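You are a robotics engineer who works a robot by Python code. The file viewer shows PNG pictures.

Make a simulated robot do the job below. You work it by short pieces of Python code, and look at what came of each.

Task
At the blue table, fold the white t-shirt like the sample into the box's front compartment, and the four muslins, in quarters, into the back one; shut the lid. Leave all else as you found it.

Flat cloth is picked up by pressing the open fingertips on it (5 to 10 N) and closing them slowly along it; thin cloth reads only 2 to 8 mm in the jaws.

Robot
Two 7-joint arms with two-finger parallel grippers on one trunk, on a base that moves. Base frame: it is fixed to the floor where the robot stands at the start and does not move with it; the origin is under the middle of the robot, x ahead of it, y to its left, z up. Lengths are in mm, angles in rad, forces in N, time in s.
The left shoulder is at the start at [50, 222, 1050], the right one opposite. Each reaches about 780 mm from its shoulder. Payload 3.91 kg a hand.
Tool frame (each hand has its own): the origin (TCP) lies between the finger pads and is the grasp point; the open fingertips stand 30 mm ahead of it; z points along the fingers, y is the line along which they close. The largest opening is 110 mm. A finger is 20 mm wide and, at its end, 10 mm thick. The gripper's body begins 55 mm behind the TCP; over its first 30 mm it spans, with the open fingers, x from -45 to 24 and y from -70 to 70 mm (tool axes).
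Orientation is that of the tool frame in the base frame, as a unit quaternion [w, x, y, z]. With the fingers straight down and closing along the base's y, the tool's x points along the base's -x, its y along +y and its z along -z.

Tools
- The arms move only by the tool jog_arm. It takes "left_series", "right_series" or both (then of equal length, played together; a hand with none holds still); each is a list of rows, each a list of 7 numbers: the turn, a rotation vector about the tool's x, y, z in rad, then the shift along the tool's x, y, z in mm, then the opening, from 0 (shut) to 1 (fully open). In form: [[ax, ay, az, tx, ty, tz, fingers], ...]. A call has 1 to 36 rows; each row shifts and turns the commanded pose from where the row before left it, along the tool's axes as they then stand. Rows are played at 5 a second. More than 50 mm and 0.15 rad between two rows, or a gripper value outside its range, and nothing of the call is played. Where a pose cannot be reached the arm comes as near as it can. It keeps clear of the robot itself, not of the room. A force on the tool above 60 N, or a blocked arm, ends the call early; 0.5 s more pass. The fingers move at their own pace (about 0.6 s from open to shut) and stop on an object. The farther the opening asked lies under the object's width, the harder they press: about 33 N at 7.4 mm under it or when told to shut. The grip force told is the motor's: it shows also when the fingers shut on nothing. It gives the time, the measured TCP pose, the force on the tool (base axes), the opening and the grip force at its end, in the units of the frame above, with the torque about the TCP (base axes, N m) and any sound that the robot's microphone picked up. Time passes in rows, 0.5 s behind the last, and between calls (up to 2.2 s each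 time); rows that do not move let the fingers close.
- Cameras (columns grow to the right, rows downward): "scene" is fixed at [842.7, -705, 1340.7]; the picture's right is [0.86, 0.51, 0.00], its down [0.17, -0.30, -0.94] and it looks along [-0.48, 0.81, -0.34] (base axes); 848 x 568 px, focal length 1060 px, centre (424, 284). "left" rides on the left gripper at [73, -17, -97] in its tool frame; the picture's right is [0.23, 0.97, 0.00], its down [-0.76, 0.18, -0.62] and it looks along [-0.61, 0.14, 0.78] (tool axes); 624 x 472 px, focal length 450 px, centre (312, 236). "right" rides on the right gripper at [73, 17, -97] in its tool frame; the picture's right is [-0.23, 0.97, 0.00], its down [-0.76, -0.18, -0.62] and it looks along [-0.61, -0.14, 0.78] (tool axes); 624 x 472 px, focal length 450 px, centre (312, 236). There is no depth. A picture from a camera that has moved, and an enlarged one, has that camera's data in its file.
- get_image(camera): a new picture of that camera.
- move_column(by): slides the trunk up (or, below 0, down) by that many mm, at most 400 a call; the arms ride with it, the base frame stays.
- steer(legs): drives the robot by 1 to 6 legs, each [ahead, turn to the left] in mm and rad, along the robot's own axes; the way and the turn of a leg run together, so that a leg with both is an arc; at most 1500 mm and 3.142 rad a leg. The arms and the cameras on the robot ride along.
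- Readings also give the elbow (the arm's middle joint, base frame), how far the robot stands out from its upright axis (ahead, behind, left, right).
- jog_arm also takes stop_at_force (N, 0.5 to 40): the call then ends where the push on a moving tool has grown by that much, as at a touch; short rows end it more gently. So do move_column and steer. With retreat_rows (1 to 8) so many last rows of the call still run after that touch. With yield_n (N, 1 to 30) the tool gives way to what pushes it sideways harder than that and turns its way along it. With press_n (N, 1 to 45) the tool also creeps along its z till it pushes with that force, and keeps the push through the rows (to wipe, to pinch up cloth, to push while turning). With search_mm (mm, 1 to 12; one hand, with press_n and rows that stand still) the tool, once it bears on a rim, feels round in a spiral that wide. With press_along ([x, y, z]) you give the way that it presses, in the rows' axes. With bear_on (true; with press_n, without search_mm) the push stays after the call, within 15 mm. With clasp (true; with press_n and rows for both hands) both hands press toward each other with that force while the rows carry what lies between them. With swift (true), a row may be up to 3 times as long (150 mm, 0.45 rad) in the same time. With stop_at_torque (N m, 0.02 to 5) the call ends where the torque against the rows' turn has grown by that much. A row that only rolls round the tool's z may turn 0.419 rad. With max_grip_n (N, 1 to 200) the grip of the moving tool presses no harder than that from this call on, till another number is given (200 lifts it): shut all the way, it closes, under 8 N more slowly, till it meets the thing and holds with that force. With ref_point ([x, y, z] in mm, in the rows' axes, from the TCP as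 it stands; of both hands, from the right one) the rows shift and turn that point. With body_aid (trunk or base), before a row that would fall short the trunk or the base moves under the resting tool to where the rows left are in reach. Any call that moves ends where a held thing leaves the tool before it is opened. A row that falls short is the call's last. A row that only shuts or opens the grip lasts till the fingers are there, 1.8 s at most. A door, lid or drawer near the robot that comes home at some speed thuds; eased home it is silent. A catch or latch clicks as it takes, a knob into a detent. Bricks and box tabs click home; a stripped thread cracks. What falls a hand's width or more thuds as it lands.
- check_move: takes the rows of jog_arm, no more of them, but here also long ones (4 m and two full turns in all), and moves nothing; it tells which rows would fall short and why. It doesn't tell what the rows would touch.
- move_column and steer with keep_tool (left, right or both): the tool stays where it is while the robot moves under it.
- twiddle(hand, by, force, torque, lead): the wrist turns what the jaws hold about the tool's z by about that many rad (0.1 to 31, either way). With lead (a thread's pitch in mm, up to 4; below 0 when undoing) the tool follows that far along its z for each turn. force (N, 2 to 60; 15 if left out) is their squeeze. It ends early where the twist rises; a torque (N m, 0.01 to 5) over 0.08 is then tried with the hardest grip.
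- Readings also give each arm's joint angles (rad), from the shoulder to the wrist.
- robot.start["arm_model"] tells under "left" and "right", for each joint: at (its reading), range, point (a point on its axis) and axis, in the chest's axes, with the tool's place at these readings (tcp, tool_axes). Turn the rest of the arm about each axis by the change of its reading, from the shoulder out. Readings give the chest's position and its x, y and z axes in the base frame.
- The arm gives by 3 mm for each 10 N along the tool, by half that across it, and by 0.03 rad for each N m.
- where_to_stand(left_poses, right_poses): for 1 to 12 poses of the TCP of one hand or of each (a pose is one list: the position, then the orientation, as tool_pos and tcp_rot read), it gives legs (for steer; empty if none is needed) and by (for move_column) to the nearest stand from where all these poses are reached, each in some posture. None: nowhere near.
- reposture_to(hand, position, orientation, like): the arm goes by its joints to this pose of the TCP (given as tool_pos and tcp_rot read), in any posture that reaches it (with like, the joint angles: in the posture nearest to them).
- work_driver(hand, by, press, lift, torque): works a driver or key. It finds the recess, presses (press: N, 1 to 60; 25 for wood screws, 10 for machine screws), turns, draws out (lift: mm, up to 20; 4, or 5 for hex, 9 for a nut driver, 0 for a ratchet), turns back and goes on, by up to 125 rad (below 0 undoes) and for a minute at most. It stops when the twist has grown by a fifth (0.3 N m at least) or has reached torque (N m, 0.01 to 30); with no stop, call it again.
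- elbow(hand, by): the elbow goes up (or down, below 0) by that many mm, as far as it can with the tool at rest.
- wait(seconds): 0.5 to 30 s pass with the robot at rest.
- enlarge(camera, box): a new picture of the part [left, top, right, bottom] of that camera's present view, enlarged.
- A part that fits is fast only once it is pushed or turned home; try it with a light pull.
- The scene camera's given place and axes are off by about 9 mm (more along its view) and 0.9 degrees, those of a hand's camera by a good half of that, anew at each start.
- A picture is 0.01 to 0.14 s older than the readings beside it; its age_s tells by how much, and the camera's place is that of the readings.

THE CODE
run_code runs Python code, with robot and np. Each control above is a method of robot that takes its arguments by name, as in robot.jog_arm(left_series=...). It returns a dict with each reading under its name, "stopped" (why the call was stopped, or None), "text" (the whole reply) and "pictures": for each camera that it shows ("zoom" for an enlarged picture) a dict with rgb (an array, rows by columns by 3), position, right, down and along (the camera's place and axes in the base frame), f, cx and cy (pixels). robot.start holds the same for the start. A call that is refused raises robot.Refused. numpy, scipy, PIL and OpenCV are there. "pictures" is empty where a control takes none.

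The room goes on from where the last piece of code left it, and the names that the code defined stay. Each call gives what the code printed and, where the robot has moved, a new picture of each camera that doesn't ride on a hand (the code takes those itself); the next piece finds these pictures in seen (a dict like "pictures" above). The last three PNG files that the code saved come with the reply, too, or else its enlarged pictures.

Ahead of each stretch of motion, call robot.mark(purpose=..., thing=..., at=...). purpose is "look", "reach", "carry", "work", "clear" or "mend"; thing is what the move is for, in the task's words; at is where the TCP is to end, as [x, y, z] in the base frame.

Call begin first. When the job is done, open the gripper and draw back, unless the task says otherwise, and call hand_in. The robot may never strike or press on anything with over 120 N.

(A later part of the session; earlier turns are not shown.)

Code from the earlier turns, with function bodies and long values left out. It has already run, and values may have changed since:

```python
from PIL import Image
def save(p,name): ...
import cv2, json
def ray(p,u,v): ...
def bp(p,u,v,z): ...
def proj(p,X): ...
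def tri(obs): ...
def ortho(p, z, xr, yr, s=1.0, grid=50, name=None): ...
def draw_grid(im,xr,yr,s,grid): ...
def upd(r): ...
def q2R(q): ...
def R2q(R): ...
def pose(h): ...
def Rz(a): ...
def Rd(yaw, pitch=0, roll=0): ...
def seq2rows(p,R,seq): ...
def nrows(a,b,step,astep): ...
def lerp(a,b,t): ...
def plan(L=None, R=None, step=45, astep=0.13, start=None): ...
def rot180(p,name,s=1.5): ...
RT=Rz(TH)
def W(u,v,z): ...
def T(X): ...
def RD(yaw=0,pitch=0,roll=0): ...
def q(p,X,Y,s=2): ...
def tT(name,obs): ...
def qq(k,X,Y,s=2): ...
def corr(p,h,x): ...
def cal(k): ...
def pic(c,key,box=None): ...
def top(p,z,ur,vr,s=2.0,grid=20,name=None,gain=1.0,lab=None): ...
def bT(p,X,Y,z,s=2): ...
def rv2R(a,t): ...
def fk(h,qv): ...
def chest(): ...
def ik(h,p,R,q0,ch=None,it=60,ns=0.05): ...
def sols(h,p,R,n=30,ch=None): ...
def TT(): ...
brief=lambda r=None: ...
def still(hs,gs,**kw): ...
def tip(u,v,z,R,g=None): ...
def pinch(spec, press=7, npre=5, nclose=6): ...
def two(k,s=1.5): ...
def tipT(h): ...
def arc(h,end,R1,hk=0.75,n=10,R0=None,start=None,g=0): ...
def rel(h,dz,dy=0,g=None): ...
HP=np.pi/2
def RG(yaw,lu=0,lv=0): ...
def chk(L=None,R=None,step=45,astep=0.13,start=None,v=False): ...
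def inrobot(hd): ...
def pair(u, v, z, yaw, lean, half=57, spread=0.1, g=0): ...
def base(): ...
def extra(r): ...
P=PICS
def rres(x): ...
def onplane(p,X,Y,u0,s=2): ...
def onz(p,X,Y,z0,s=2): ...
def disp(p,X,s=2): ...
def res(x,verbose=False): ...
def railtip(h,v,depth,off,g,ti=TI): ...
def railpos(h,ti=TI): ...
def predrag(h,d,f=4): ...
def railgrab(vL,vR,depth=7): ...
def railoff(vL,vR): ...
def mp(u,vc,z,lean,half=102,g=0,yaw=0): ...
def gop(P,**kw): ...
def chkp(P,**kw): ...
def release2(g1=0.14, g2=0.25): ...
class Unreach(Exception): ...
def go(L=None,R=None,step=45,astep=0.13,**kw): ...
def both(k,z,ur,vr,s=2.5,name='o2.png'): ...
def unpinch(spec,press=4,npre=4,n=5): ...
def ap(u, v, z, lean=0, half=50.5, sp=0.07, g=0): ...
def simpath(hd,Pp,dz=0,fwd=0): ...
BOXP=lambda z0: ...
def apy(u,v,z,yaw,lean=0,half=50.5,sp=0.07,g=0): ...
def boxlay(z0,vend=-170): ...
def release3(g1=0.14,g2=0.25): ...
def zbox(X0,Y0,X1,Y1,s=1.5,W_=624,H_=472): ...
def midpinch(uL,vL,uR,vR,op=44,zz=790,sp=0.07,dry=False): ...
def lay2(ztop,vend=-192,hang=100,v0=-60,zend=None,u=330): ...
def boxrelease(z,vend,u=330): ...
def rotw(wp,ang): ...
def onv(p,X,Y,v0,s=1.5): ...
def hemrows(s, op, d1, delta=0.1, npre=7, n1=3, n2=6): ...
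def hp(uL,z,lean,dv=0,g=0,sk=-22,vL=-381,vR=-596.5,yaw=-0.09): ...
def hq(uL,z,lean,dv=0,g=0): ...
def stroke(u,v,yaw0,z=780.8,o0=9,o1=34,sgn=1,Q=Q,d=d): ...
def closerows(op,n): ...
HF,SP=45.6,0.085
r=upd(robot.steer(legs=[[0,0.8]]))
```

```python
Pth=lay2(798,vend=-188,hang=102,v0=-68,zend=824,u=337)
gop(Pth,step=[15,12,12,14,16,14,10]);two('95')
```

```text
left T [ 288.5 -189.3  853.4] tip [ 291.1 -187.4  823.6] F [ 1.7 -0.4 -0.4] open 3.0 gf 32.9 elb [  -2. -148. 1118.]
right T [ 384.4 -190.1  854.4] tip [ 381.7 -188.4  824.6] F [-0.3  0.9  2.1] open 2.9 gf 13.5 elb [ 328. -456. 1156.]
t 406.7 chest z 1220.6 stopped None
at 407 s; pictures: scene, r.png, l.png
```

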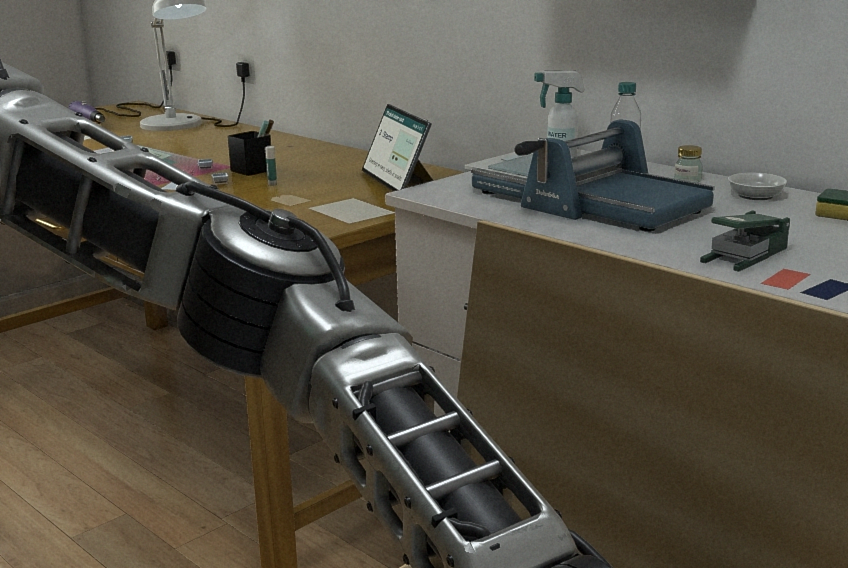

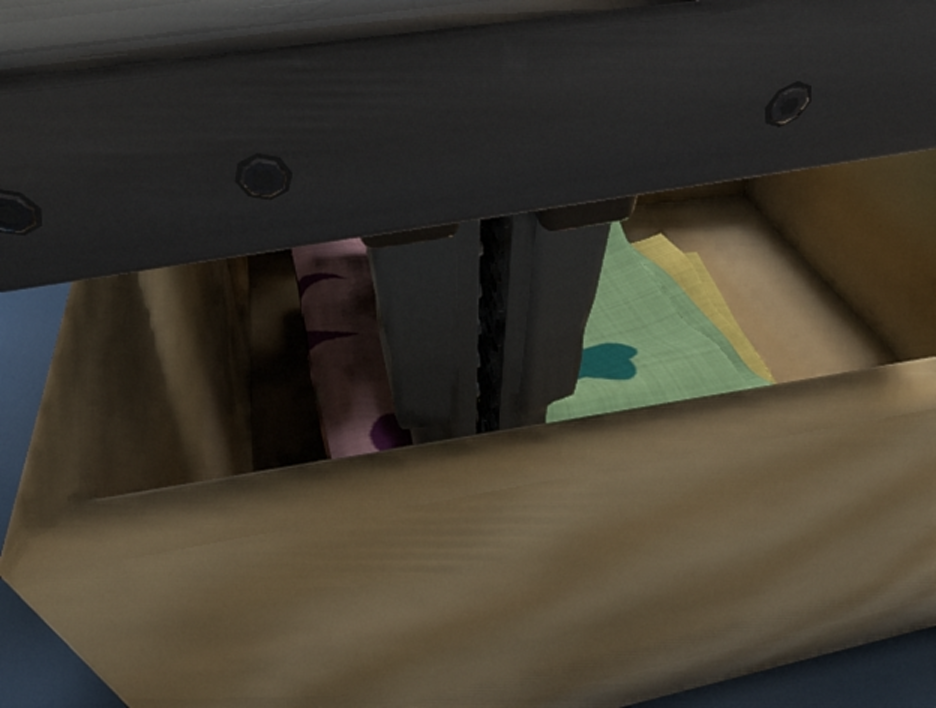

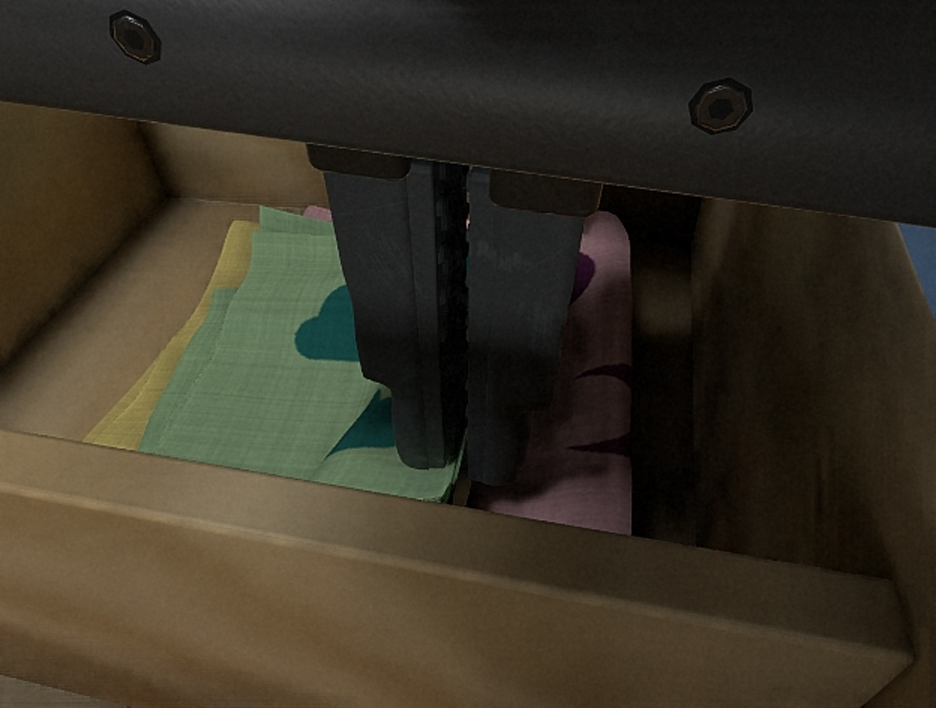

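```python
robot.mark(purpose='clear',thing='green muslin',at=[float(x) for x in W(320,-160,1005)])
boxrelease(824,-188,337);two('96');both('96',810,(230,430),(-250,-10),2.4)
```

```text
left T [ 256.4 -160.6 1005.5] tip [ 257.7 -160.7  975.5] F [ 2.   0.1 -0.7] open 110.0 gf 0.0 elb [ -26.  -68. 1192.]
right T [ 383.3 -160.8 1005.1] tip [ 381.9 -160.8  975.1] F [0.2 0.5 2. ] open 109.9 gf 0.2 elb [ 329. -440. 1231.]
t 408.9 chest z 1221.4 stopped None
at 409 s; pictures: scene, r.png, l.png, o2.png
```

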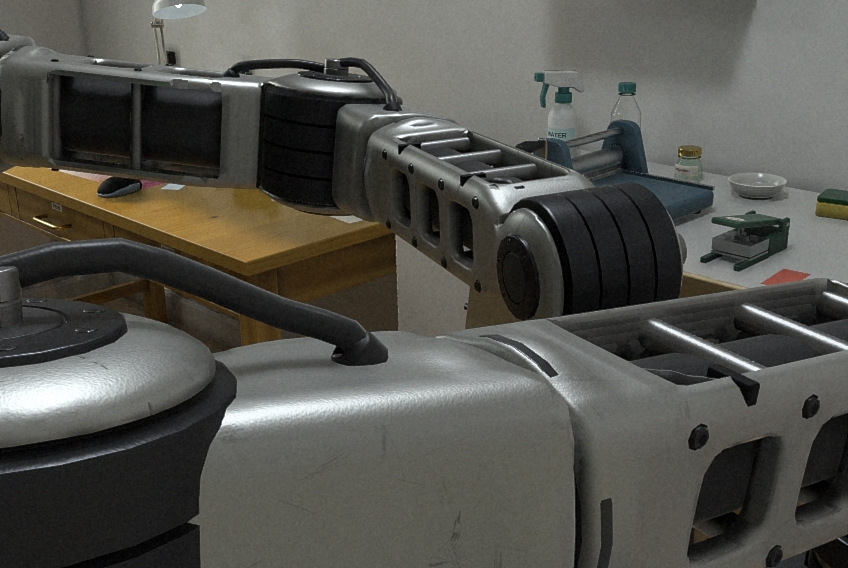

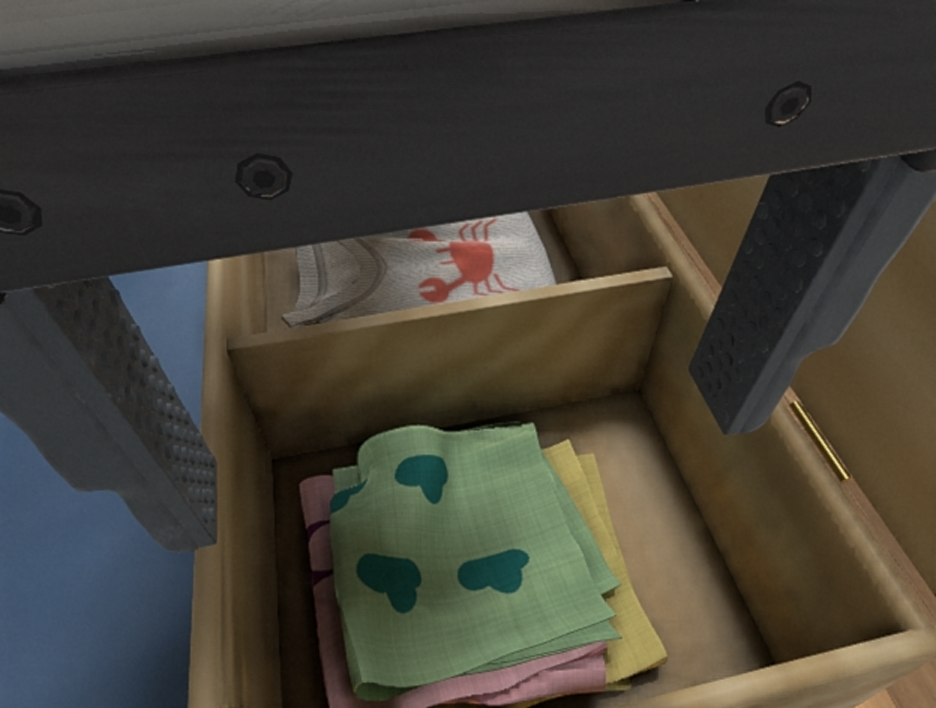

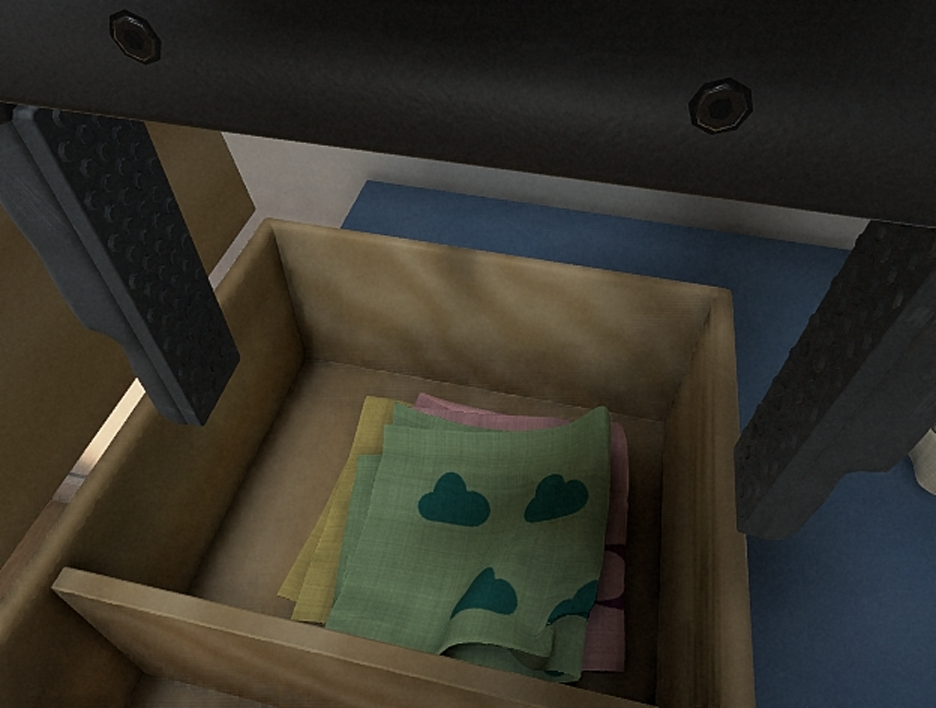

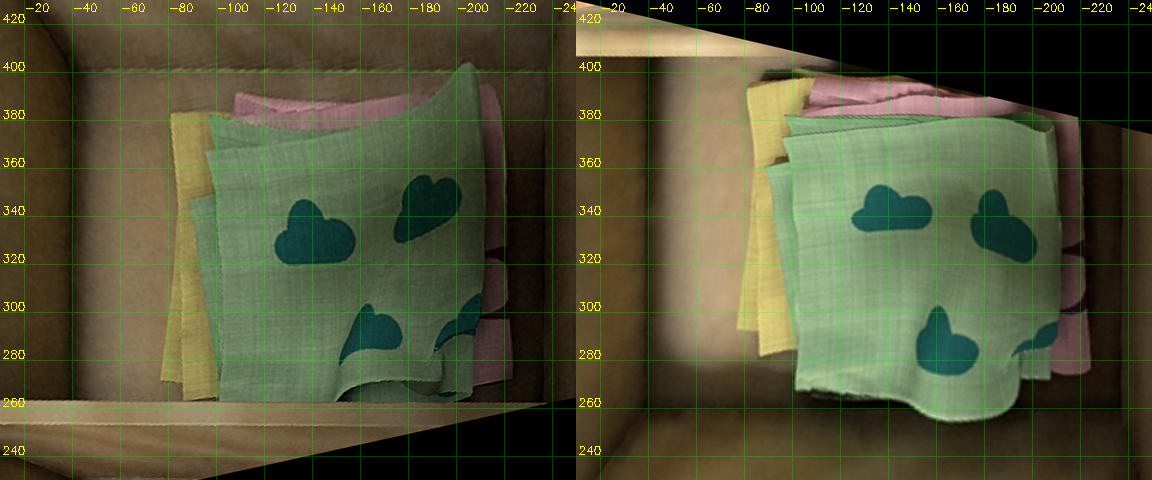

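```python
def crop(key,box,s=4):
    im=np.asarray(P[key]['rgb']).astype(np.uint8)[::-1,::-1]
    x0,y0,x1,y1=[int(b/1.5) for b in box]
    c=cv2.resize(np.ascontiguousarray(im[y0:y1,x0:x1]),None,fx=s,fy=s,interpolation=cv2.INTER_CUBIC)
    return np.clip(c*1.5,0,255).astype(np.uint8)
Image.fromarray(crop('r76',(15,315,240,510),6)).save('a.png')
Image.fromarray(crop('l83',(195,380,510,690),4.5)).save('b.png')
Image.fromarray(np.hstack([top(P[k],790,(330,570),(-540,-330),2.2,gain=1.5) for k in ('r76','l81','l83')])).save('c.png')
print([k for k in P])
```

```text
['r0', 'l0', 's0', 'r1', 'l1', 'r2', 'l2', 'r3', 'l3', 'r4', 'r5', 'l5', 'r6', 'r6z', 'r7', 'l7', 'r8', 'l8', 'r8z', 'r8c', 'l8h', 'l8m', 'r9', 'l9', 'r10', 'l10', 'r11', 'l11', 'r12', 'l12', 'r13', 'l13', 'r14', 'l14', 'r15', 'l15', 'r16', 'l16', 'r17', 'l17', 'r18', 'l18', 'r19', 'l19', 'r20', 'l20', 'r21', 'l21', 'r22', 'l22', 'r23', 'l23', 'r24', 'l24', 'r25', 'l25', 'r26', 'l26', 'r27', 'l27', 'r28', 'l28', 'r29', 'l29', 'r30', 'l30', 'r31', 'l31', 'r32', 'l32', 'r33', 'l33', 'r34', 'l34', 'r35', 'l35', 'r36', 'l36', 'r37', 'l37', 'r38', 'l38', 'r39', 'l39', 'r40', 'l40', 'r40z', 'l40z', 'r41', 'l41', 'r42', 'l42', 'r42z', 'l42z', 'r43', 'l43', 'r44', 'l44', 'r45', 'l45', 'r46a', 'l46a', 'r46', 'l46', 'r47', 'l47', 'r48', 'l48', 'r49', 'l49', 'r50', 'l50', 'r51', 'l51', 'l51z', 'r51z', 'r52', 'l52', 'r53', 'l53', 'r54', 'l54', 'r54z', 'l54z', 'r55', 'l55', 'r56', 'l56', 'r57', 'l57', 'r58', 'l58', 'r58z', 'l58z', 'r59', 'l59', 'r60', 'l60', 'r61', 'l61', 'r62', 'l62', 'r63', 'l63', 'r64', 'l64', 'r65', 'l65', 'r66', 'l66', 'l66z', 'r66z', 'r67', 'l67', 'l67z', 'r67z', 'r68', 'l68', 'r69', 'l69', 'r69z', 'r70', 'l70', 'l70z', 'r71', 'l71', 'l71z', 'r72', 'l72', 'r73', 'l73', 'r74', 'l74', 'r75', 'l75', 'r76',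 'l76', 'r77', 'l77', 'r78', 'l78', 'r79', 'l79', 'r80', 'l80', 'r81', 'l81', 'r82', 'l82', 'l82z', 'l82y', 'r83', 'l83', 'r84', 'l84', 'r85', 'l85', 'l85z', 'r85z', 'r86', 'l86', 'l86z', 'r86z', 'r87', 'l87', 'r88', 'l88', 'l88z', 'r88z', 'r89', 'l89', 'r90', 'l90', 'r91', 'l91', 'r91z', 'r91y', 'l91z', 'r92', 'l92', 'l92z', 'r92z', 'r93', 'l93', 'r94', 'l94', 'r95', 'l95', 'r96', 'l96']
at 409 s; pictures: a.png, b.png, c.png
```

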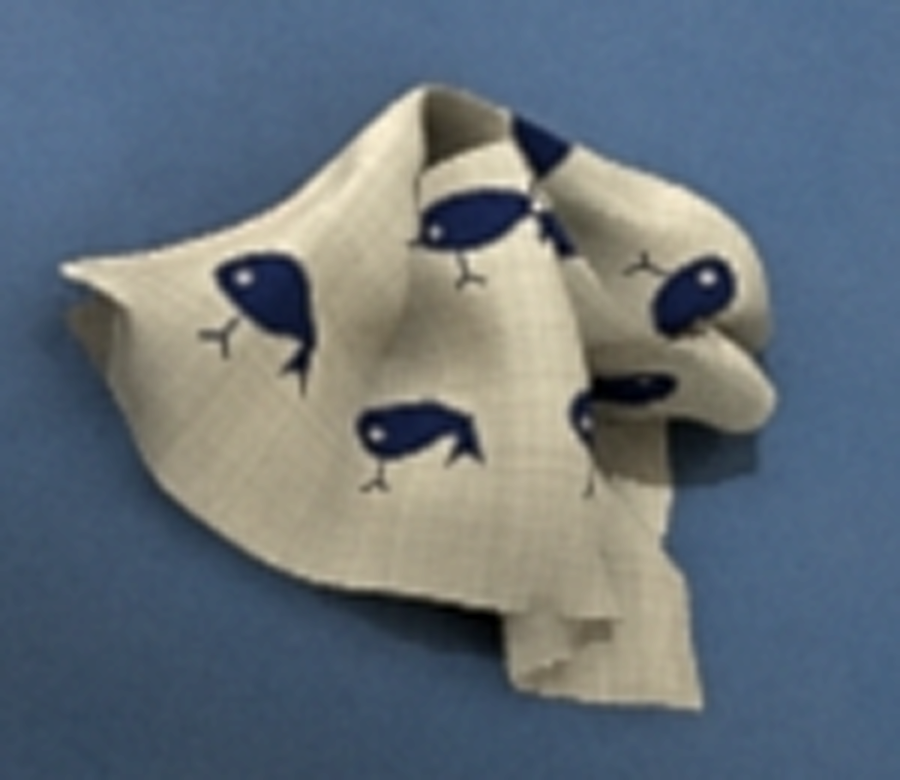

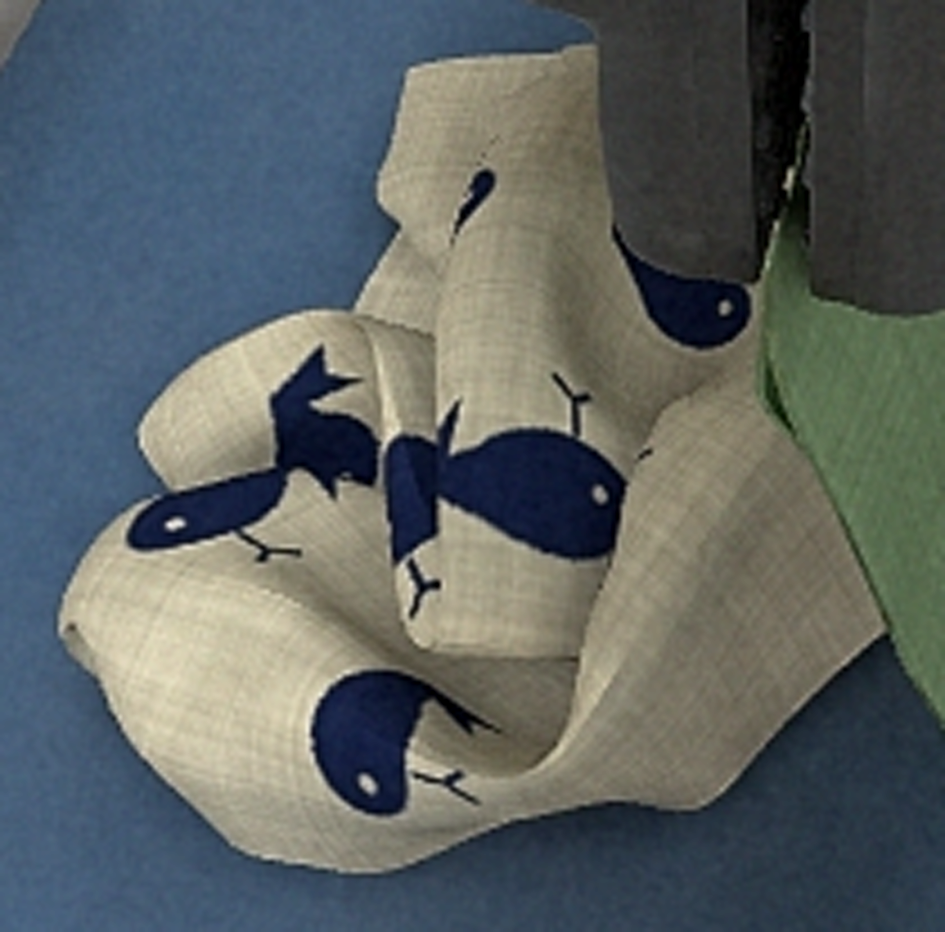

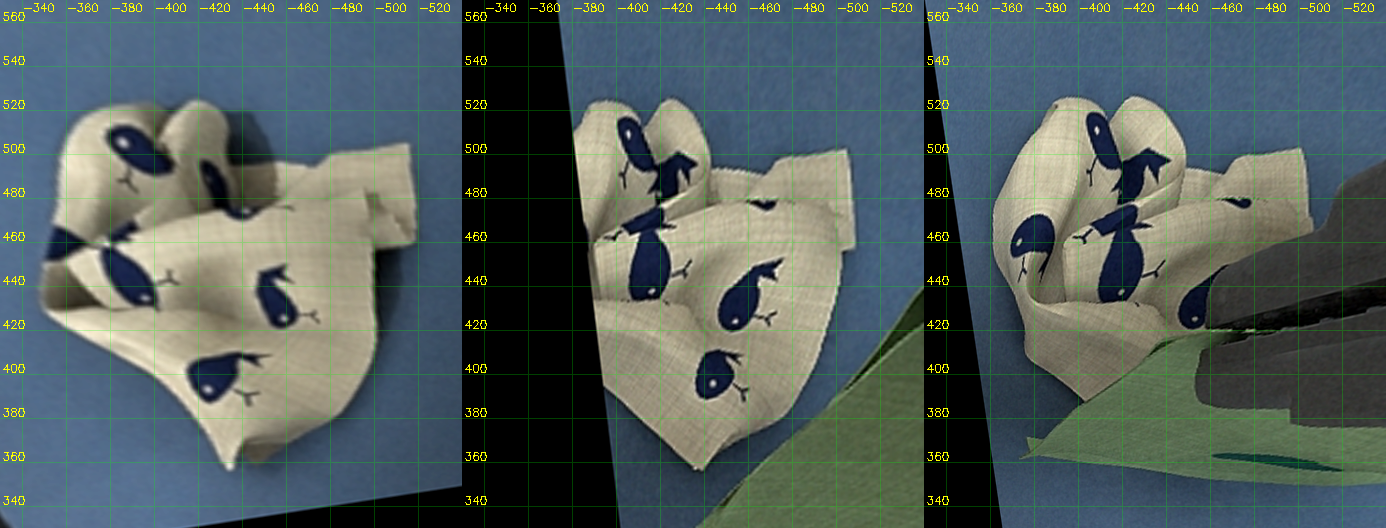

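```python
ims=[crop('l66',(380,150,610,285),4),crop('r84',(715,160,936,390),3.5),crop('l85',(60,210,260,400),4),crop('l84',(0,270,135,450),4),crop('l87',(0,100,170,240),4),crop('r83',(520,310,660,510),4)]
def tile(ims,w=1300):
    rows=[];cur=[];x=0
    for im in ims:
        if x+im.shape[1]>w and cur: rows.append(cur);cur=[];x=0
        cur.append(im);x+=im.shape[1]
    rows.append(cur);out=[]
    for r in rows:
        h=max(i.shape[0] for i in r);c=np.zeros((h,w,3),np.uint8);x=0
        for i in r: c[:i.shape[0],x:x+i.shape[1]]=i;x+=i.shape[1]
        out.append(c)
    return np.vstack(out)
Image.fromarray(tile(ims[:2])).save('a.png');Image.fromarray(tile(ims[2:],1400)).save('b.png')
tT('lower tip',[q(P['l66'],475,264,1.5),q(P['r84'],735,246,1.5),q(P['l85'],219,338,1.5)])
tT('upper tip',[q(P['r84'],743,220,1.5),q(P['l85'],222,316,1.5),q(P['r76'],31,383,1.5)])
tT('B',[q(P['r83'],632,486,1.5),q(P['l83'],331,402,1.5),q(P['r76'],190,491,1.5)])
tT('pleat end',[q(P['r83'],562,497,1.5),q(P['r76'],143,486,1.5),q(P['r81'],540,625,1.5)])
tT('pleat top',[q(P['r83'],588,457,1.5),q(P['r76'],169,469,1.5)])
```

```text
lower tip [ 362. -438.  780.] [(-0.3, -0.2), (0.5, 0.3), (0.7, 0.4)]
upper tip [ 356. -437.  794.] [(-0.7, -1.0), (-0.6, -0.5), (0.0, 0.6)]
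B [ 510. -509.  781.] [(0.4, 0.4), (-0.5, 0.0), (-0.4, -0.2)]
pleat end [ 464. -512.  780.] [(1.0, 0.5), (-0.3, -0.1), (-0.3, -0.4)]
pleat top [ 483. -495.  790.] [(-0.0, 0.0), (0.0, -0.0)]
at 409 s; pictures: a.png, b.png
```

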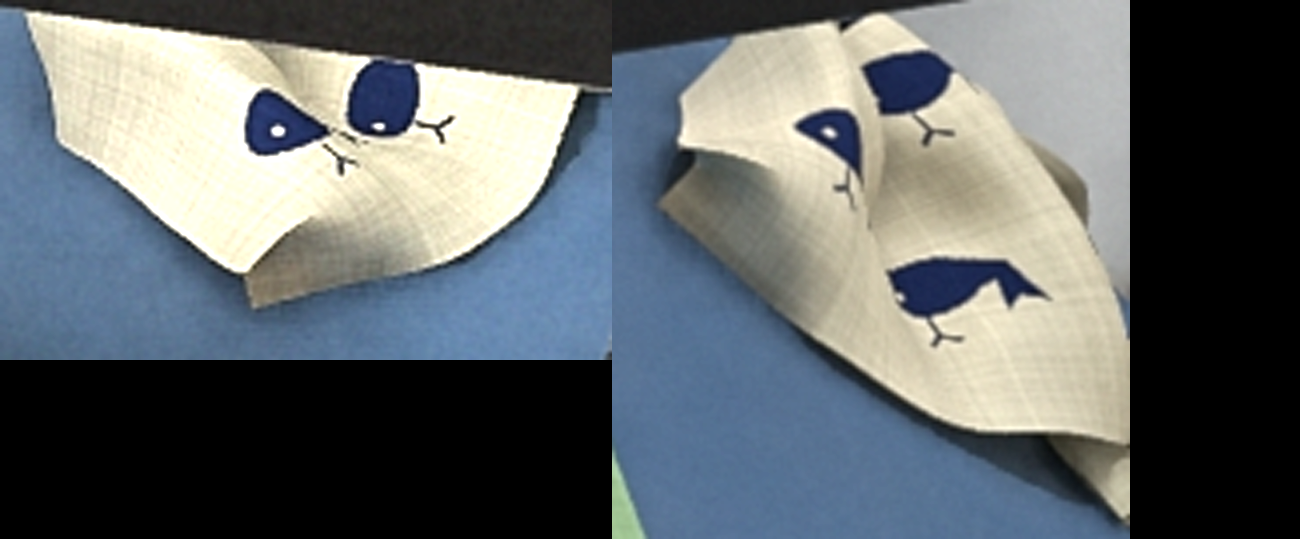

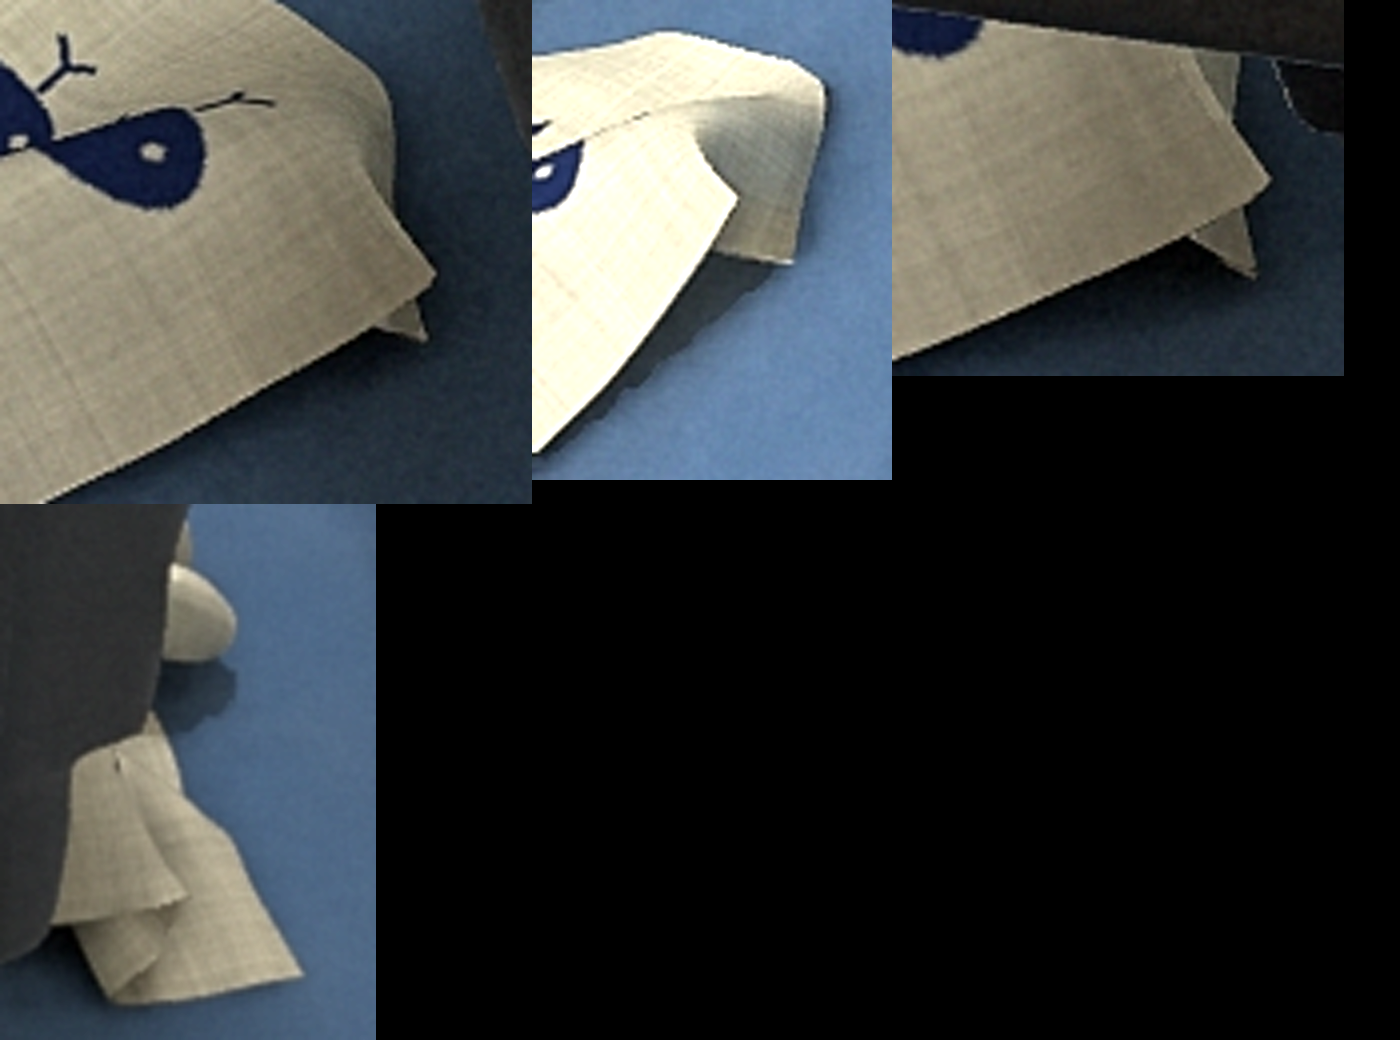

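```python
robot.mark(purpose='reach',thing='bird muslin',at=[float(x) for x in W(390,-450,812)])
g=34/110
tl=tip(335,-455,975,RG(-0.95,0.1),g);tr=tip(305,-620,975,RG(HP+0.7,0.1),g)
go([rotw(tl,0.796)],[rotw(tr,0.796)],quiet=True)
r=upd(robot.steer(legs=[[0,-0.796]]));extra(r);base()
go([tip(378,-452,850,RG(-1.125,0.05),g)],[tip(335,-610,900,RG(HP+0.6,0.1),g)])
two('97')
```

```text
base [-140. -437.] -0.024 chest [-140. -435. 1221.] [-463.0, 20.0]
left T [ 376.5 -452.5  879.4] tip [ 377.9 -452.5  849.4] F [-0.4 -0.6 -0.6] open 33.5 gf 0.1 elb [ 198. -226. 1130.]
right T [ 331.4 -610.2  929. ] tip [ 334.4 -610.2  899.2] F [ 1.7 -0.9  2.2] open 34.1 gf 0.0 elb [ 148. -830. 1205.]
t 413.8 chest z 1220.6 stopped None
at 414 s; pictures: scene, r.png, l.png
```

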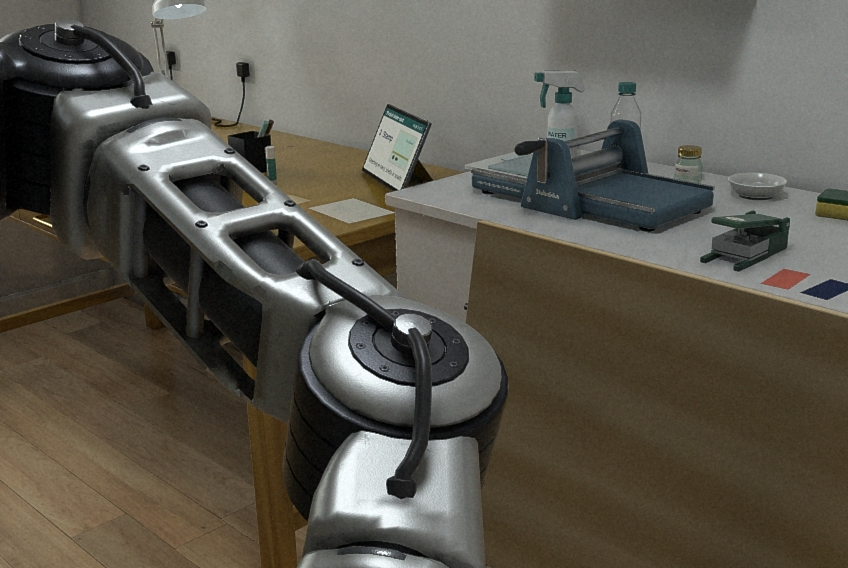

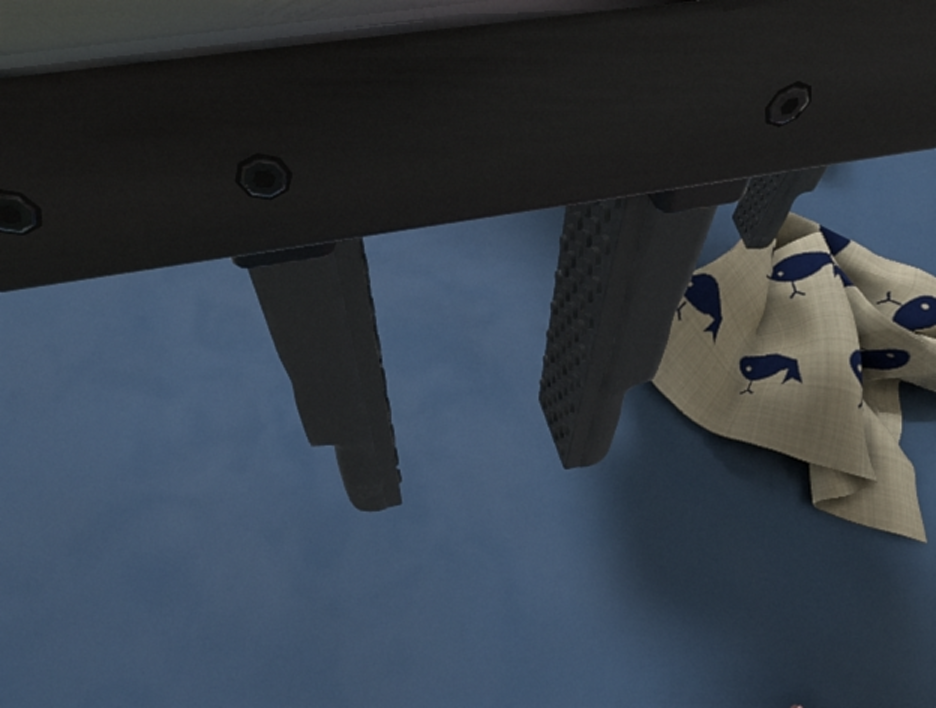

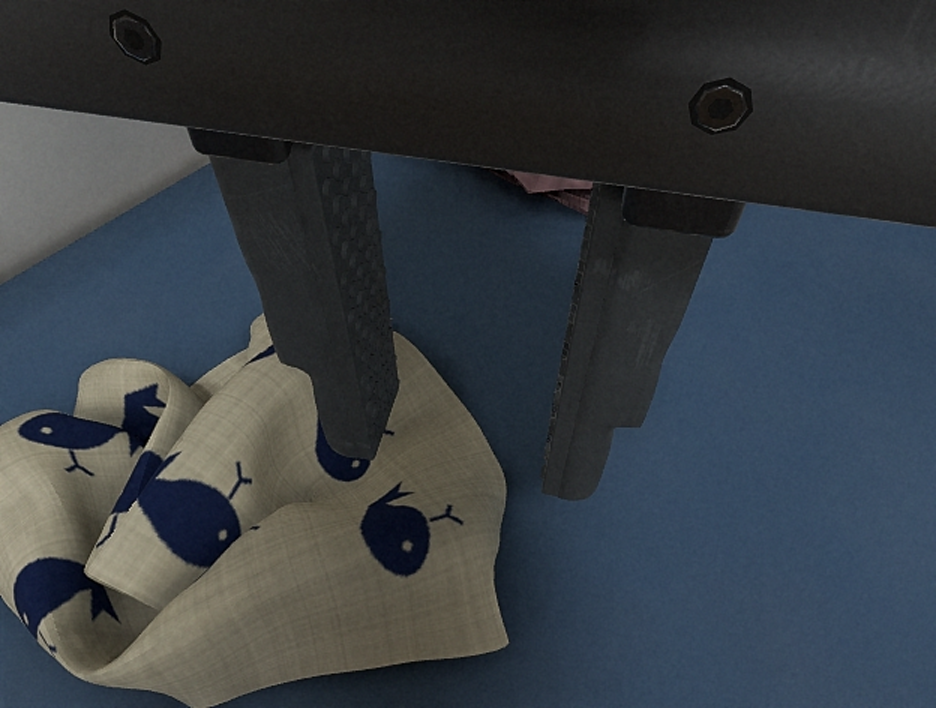

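```python
for xy in ((735,246),(765,274),(800,302),(835,328),(865,343)): print('r84',bT(P['r84'],*xy,781.5,1.5).round(0))
for xy in ((475,264),(500,259),(530,253),(555,244),(578,227)): print('l66',bT(P['l66'],*xy,781.5,1.5).round(0))
tT('bird1 foot',[q(P['l97'],449,517,1.5),q(P['r97'],682,310,1.5),q(P['l66'],508,210,1.5)])
tT('bird1 eye',[q(P['l97'],408,546,1.5),q(P['l66'],484,199,1.5),q(P['r84'],808,215,1.5)])
tT('U',[q(P['l97'],508,645,1.5),q(P['r84'],743,220,1.5),q(P['l85'],222,316,1.5)])
Image.fromarray(np.hstack([top(P['l97'],z,(340,450),(-510,-390),4,grid=10,gain=1.5) for z in (782,798)])).save('a.png')
```

```text
r84 [ 360. -441.  782.]
r84 [ 370. -458.  782.]
r84 [ 385. -474.  782.]
r84 [ 401. -488.  782.]
r84 [ 421. -493.  782.]
l66 [ 361. -438.  782.]
l66 [ 369. -452.  782.]
l66 [ 378. -468.  782.]
l66 [ 390. -481.  782.]
l66 [ 411. -493.  782.]
bird1 foot [ 386. -452.  804.] [(1.2, 0.6), (1.3, -0.4), (0.1, 0.5)]
bird1 eye [ 388. -438.  808.] [(0.2, -0.0), (-0.4, 0.3), (0.7, 0.1)]
U [ 356. -437.  794.] [(0.2, -0.7), (-0.7, -0.1), (-0.6, -0.4)]
at 414 s; pictures: a.png
```

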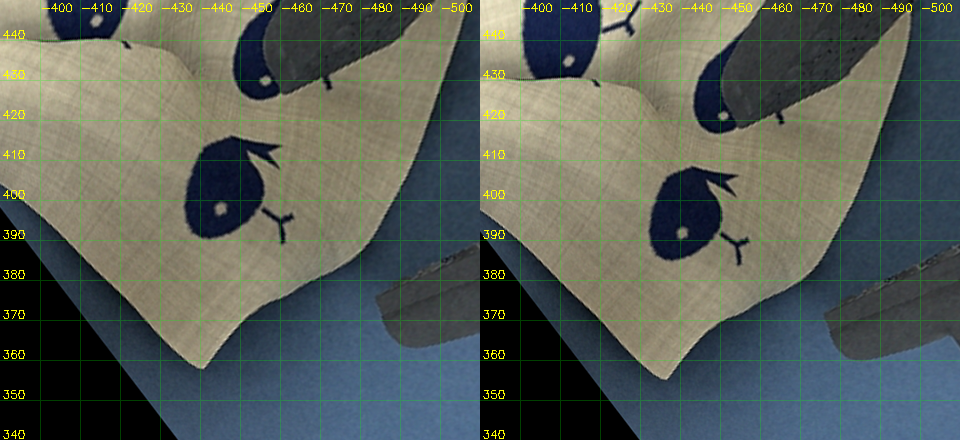

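```python
def RY(yaw0,dy,lean): return RT@Rz(dy)@RT.T@RG(yaw0,lean)
RA=RY(-HP,HP-1.035,0.04);g=33/110
print((RA[:,1]@RT).round(2))
go([tip(378,-452,815,RA,g),tip(378,-452,789,RA,g)],None,step=[18,9],quiet=True)
two('98a');rot180(P['l98a'],'z.png',1.5)
pinch({'left':(33,0)},npre=7,nclose=5,press=7);two('98')
```

```text
[0.86 0.51 0.04]
left T [ 377.9 -452.6  811.7] tip [ 379.1 -452.   781.7] F [-0.4  0.7  6.8] open 2.0 gf 10.4 elb [ 183. -259. 1100.]
right T [ 331.5 -610.2  930. ] tip [ 334.6 -610.2  900.2] F [ 1.2 -0.5  2.3] open 34.1 gf 0.1 elb [ 148. -832. 1206.]
t 423.8 chest z 1221.1 stopped None
at 424 s; pictures: scene, z.png, r.png, l.png
```

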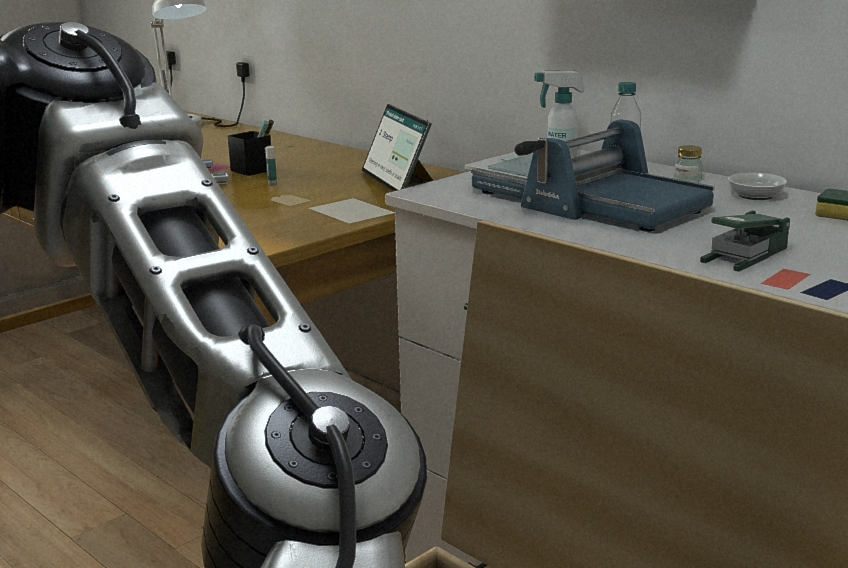

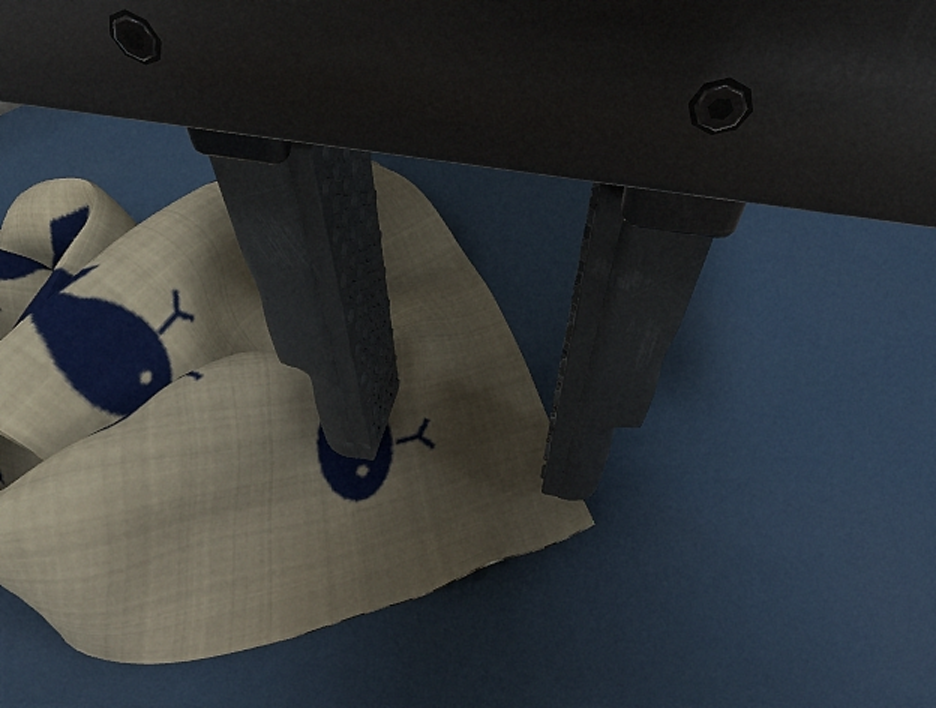

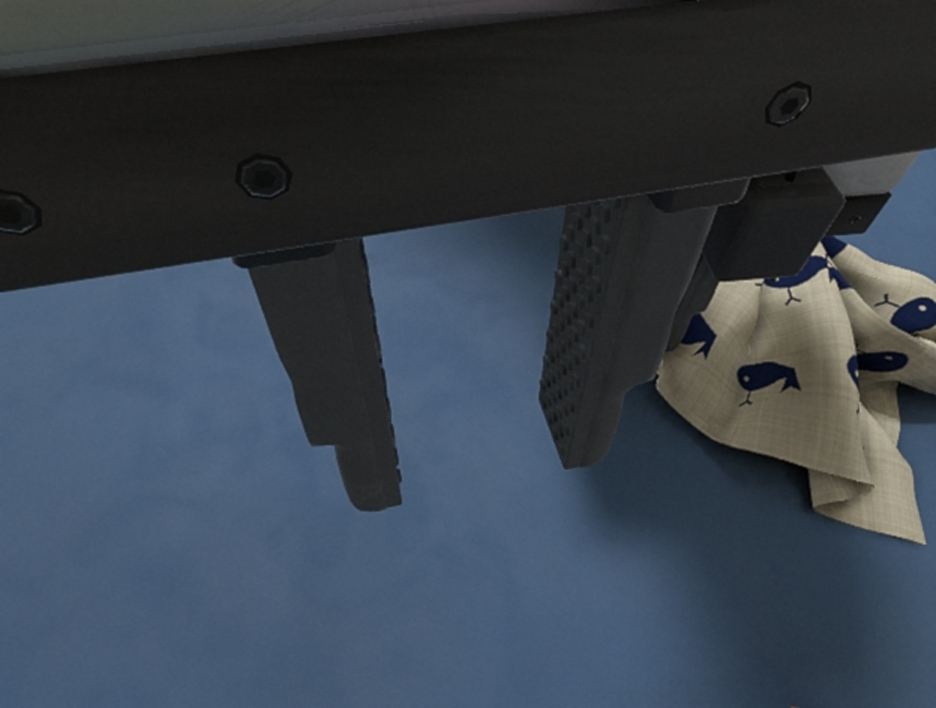

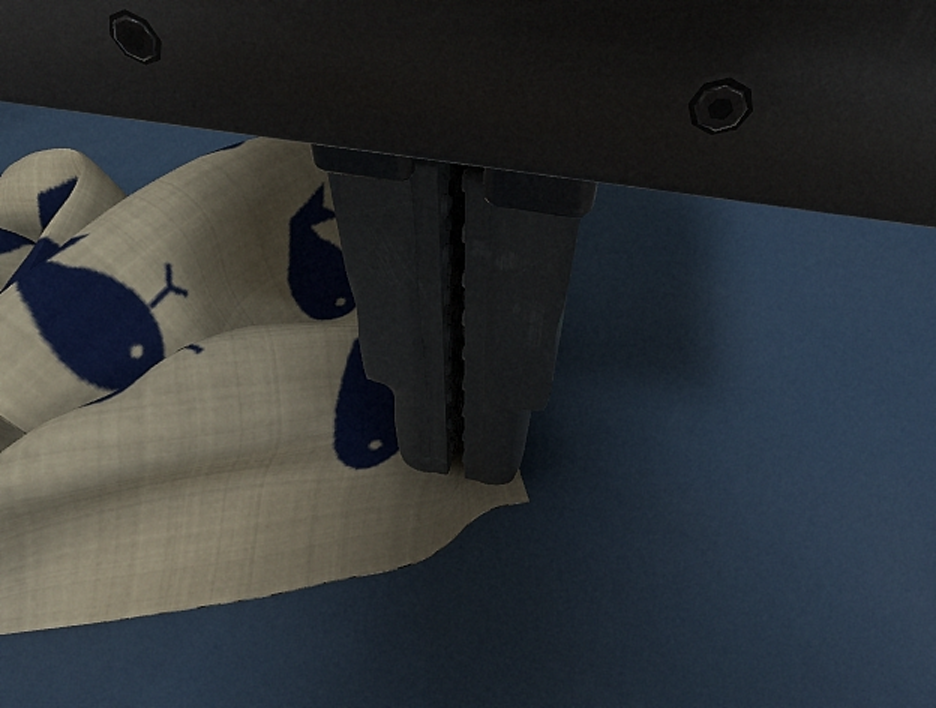

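```python
robot.mark(purpose='work',thing='bird muslin',at=[float(x) for x in W(265,-365,880)])
go([tip(376,-450,800,RA,0),tip(355,-432,840,RY(-HP,0.5,0.15),0),tip(310,-398,865,RY(-HP,0.45,0.25),0),tip(262,-368,850,RY(-HP,0.4,0.3),0)],None,step=[8,18,22,22],max_grip_n=200)
two('99')
```

```text
left T [ 253.5 -370.9  876. ] tip [ 261.6 -367.3  847.3] F [-0.   0.1 -2.7] open 2.0 gf 10.5 elb [ 183. -116. 1135.]
right T [ 331.9 -610.4  929.7] tip [ 335.  -610.4  899.9] F [ 0.8 -0.4  2.7] open 34.1 gf 0.0 elb [ 148. -832. 1206.]
t 426.7 chest z 1220.4 stopped None
at 427 s; pictures: scene, r.png, l.png
```

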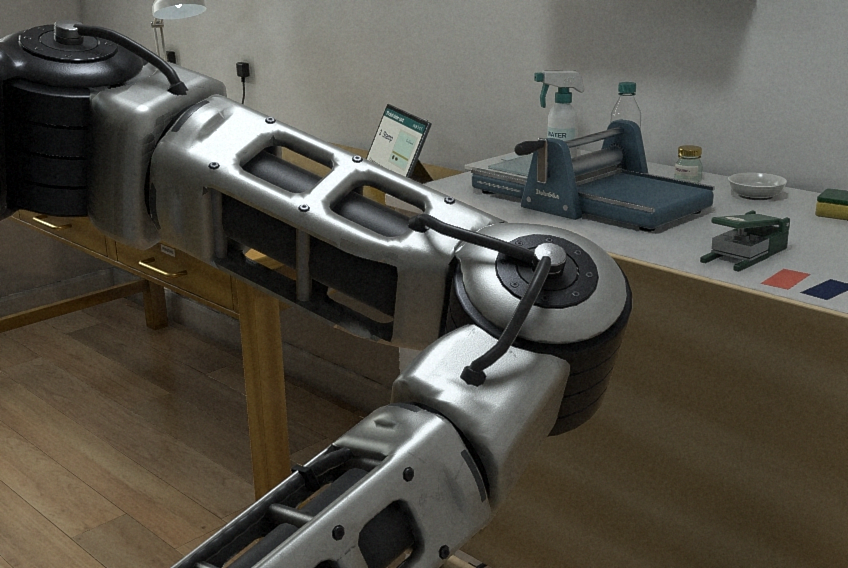

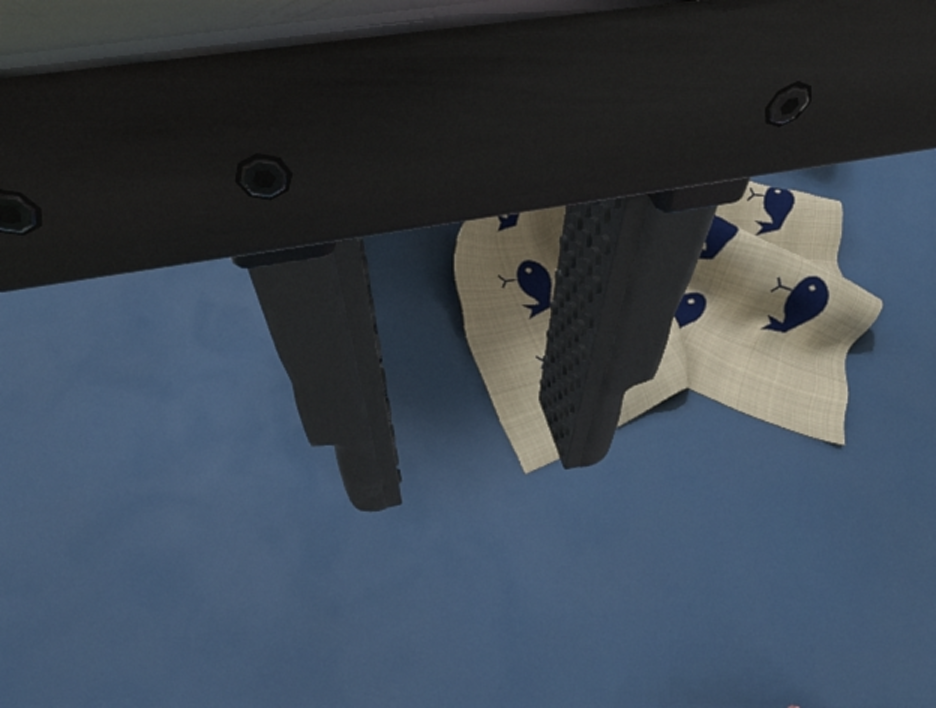

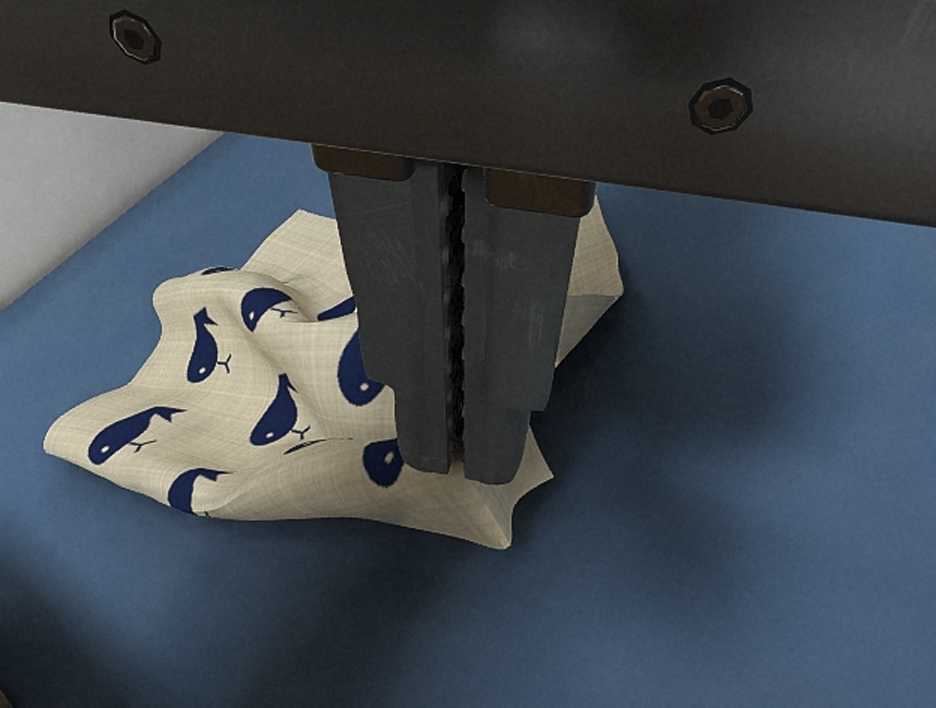

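```python
both('99',782,(220,520),(-570,-290),2.0)
for xy in ((526,472),(490,395),(465,325),(560,458),(620,428),(688,390),(845,445)): print(xy,bT(P['r99'],*xy,781.5,1.5).round(1))
rot180(pic('left','l99z',zbox(340,380,600,570)),'l.png',1.4)
```

```text
(526, 472) [ 347.1 -546.5  781.5]
(490, 395) [ 320.2 -517.   781.5]
(465, 325) [ 295.4 -484.5  781.5]
(560, 458) [ 358.4 -534.3  781.5]
(620, 428) [ 378.8 -508.9  781.5]
(688, 390) [ 403.7 -475.2  781.5]
(845, 445) [ 476.3 -474.1  781.5]
at 427 s; pictures: o2.png, l.png
```

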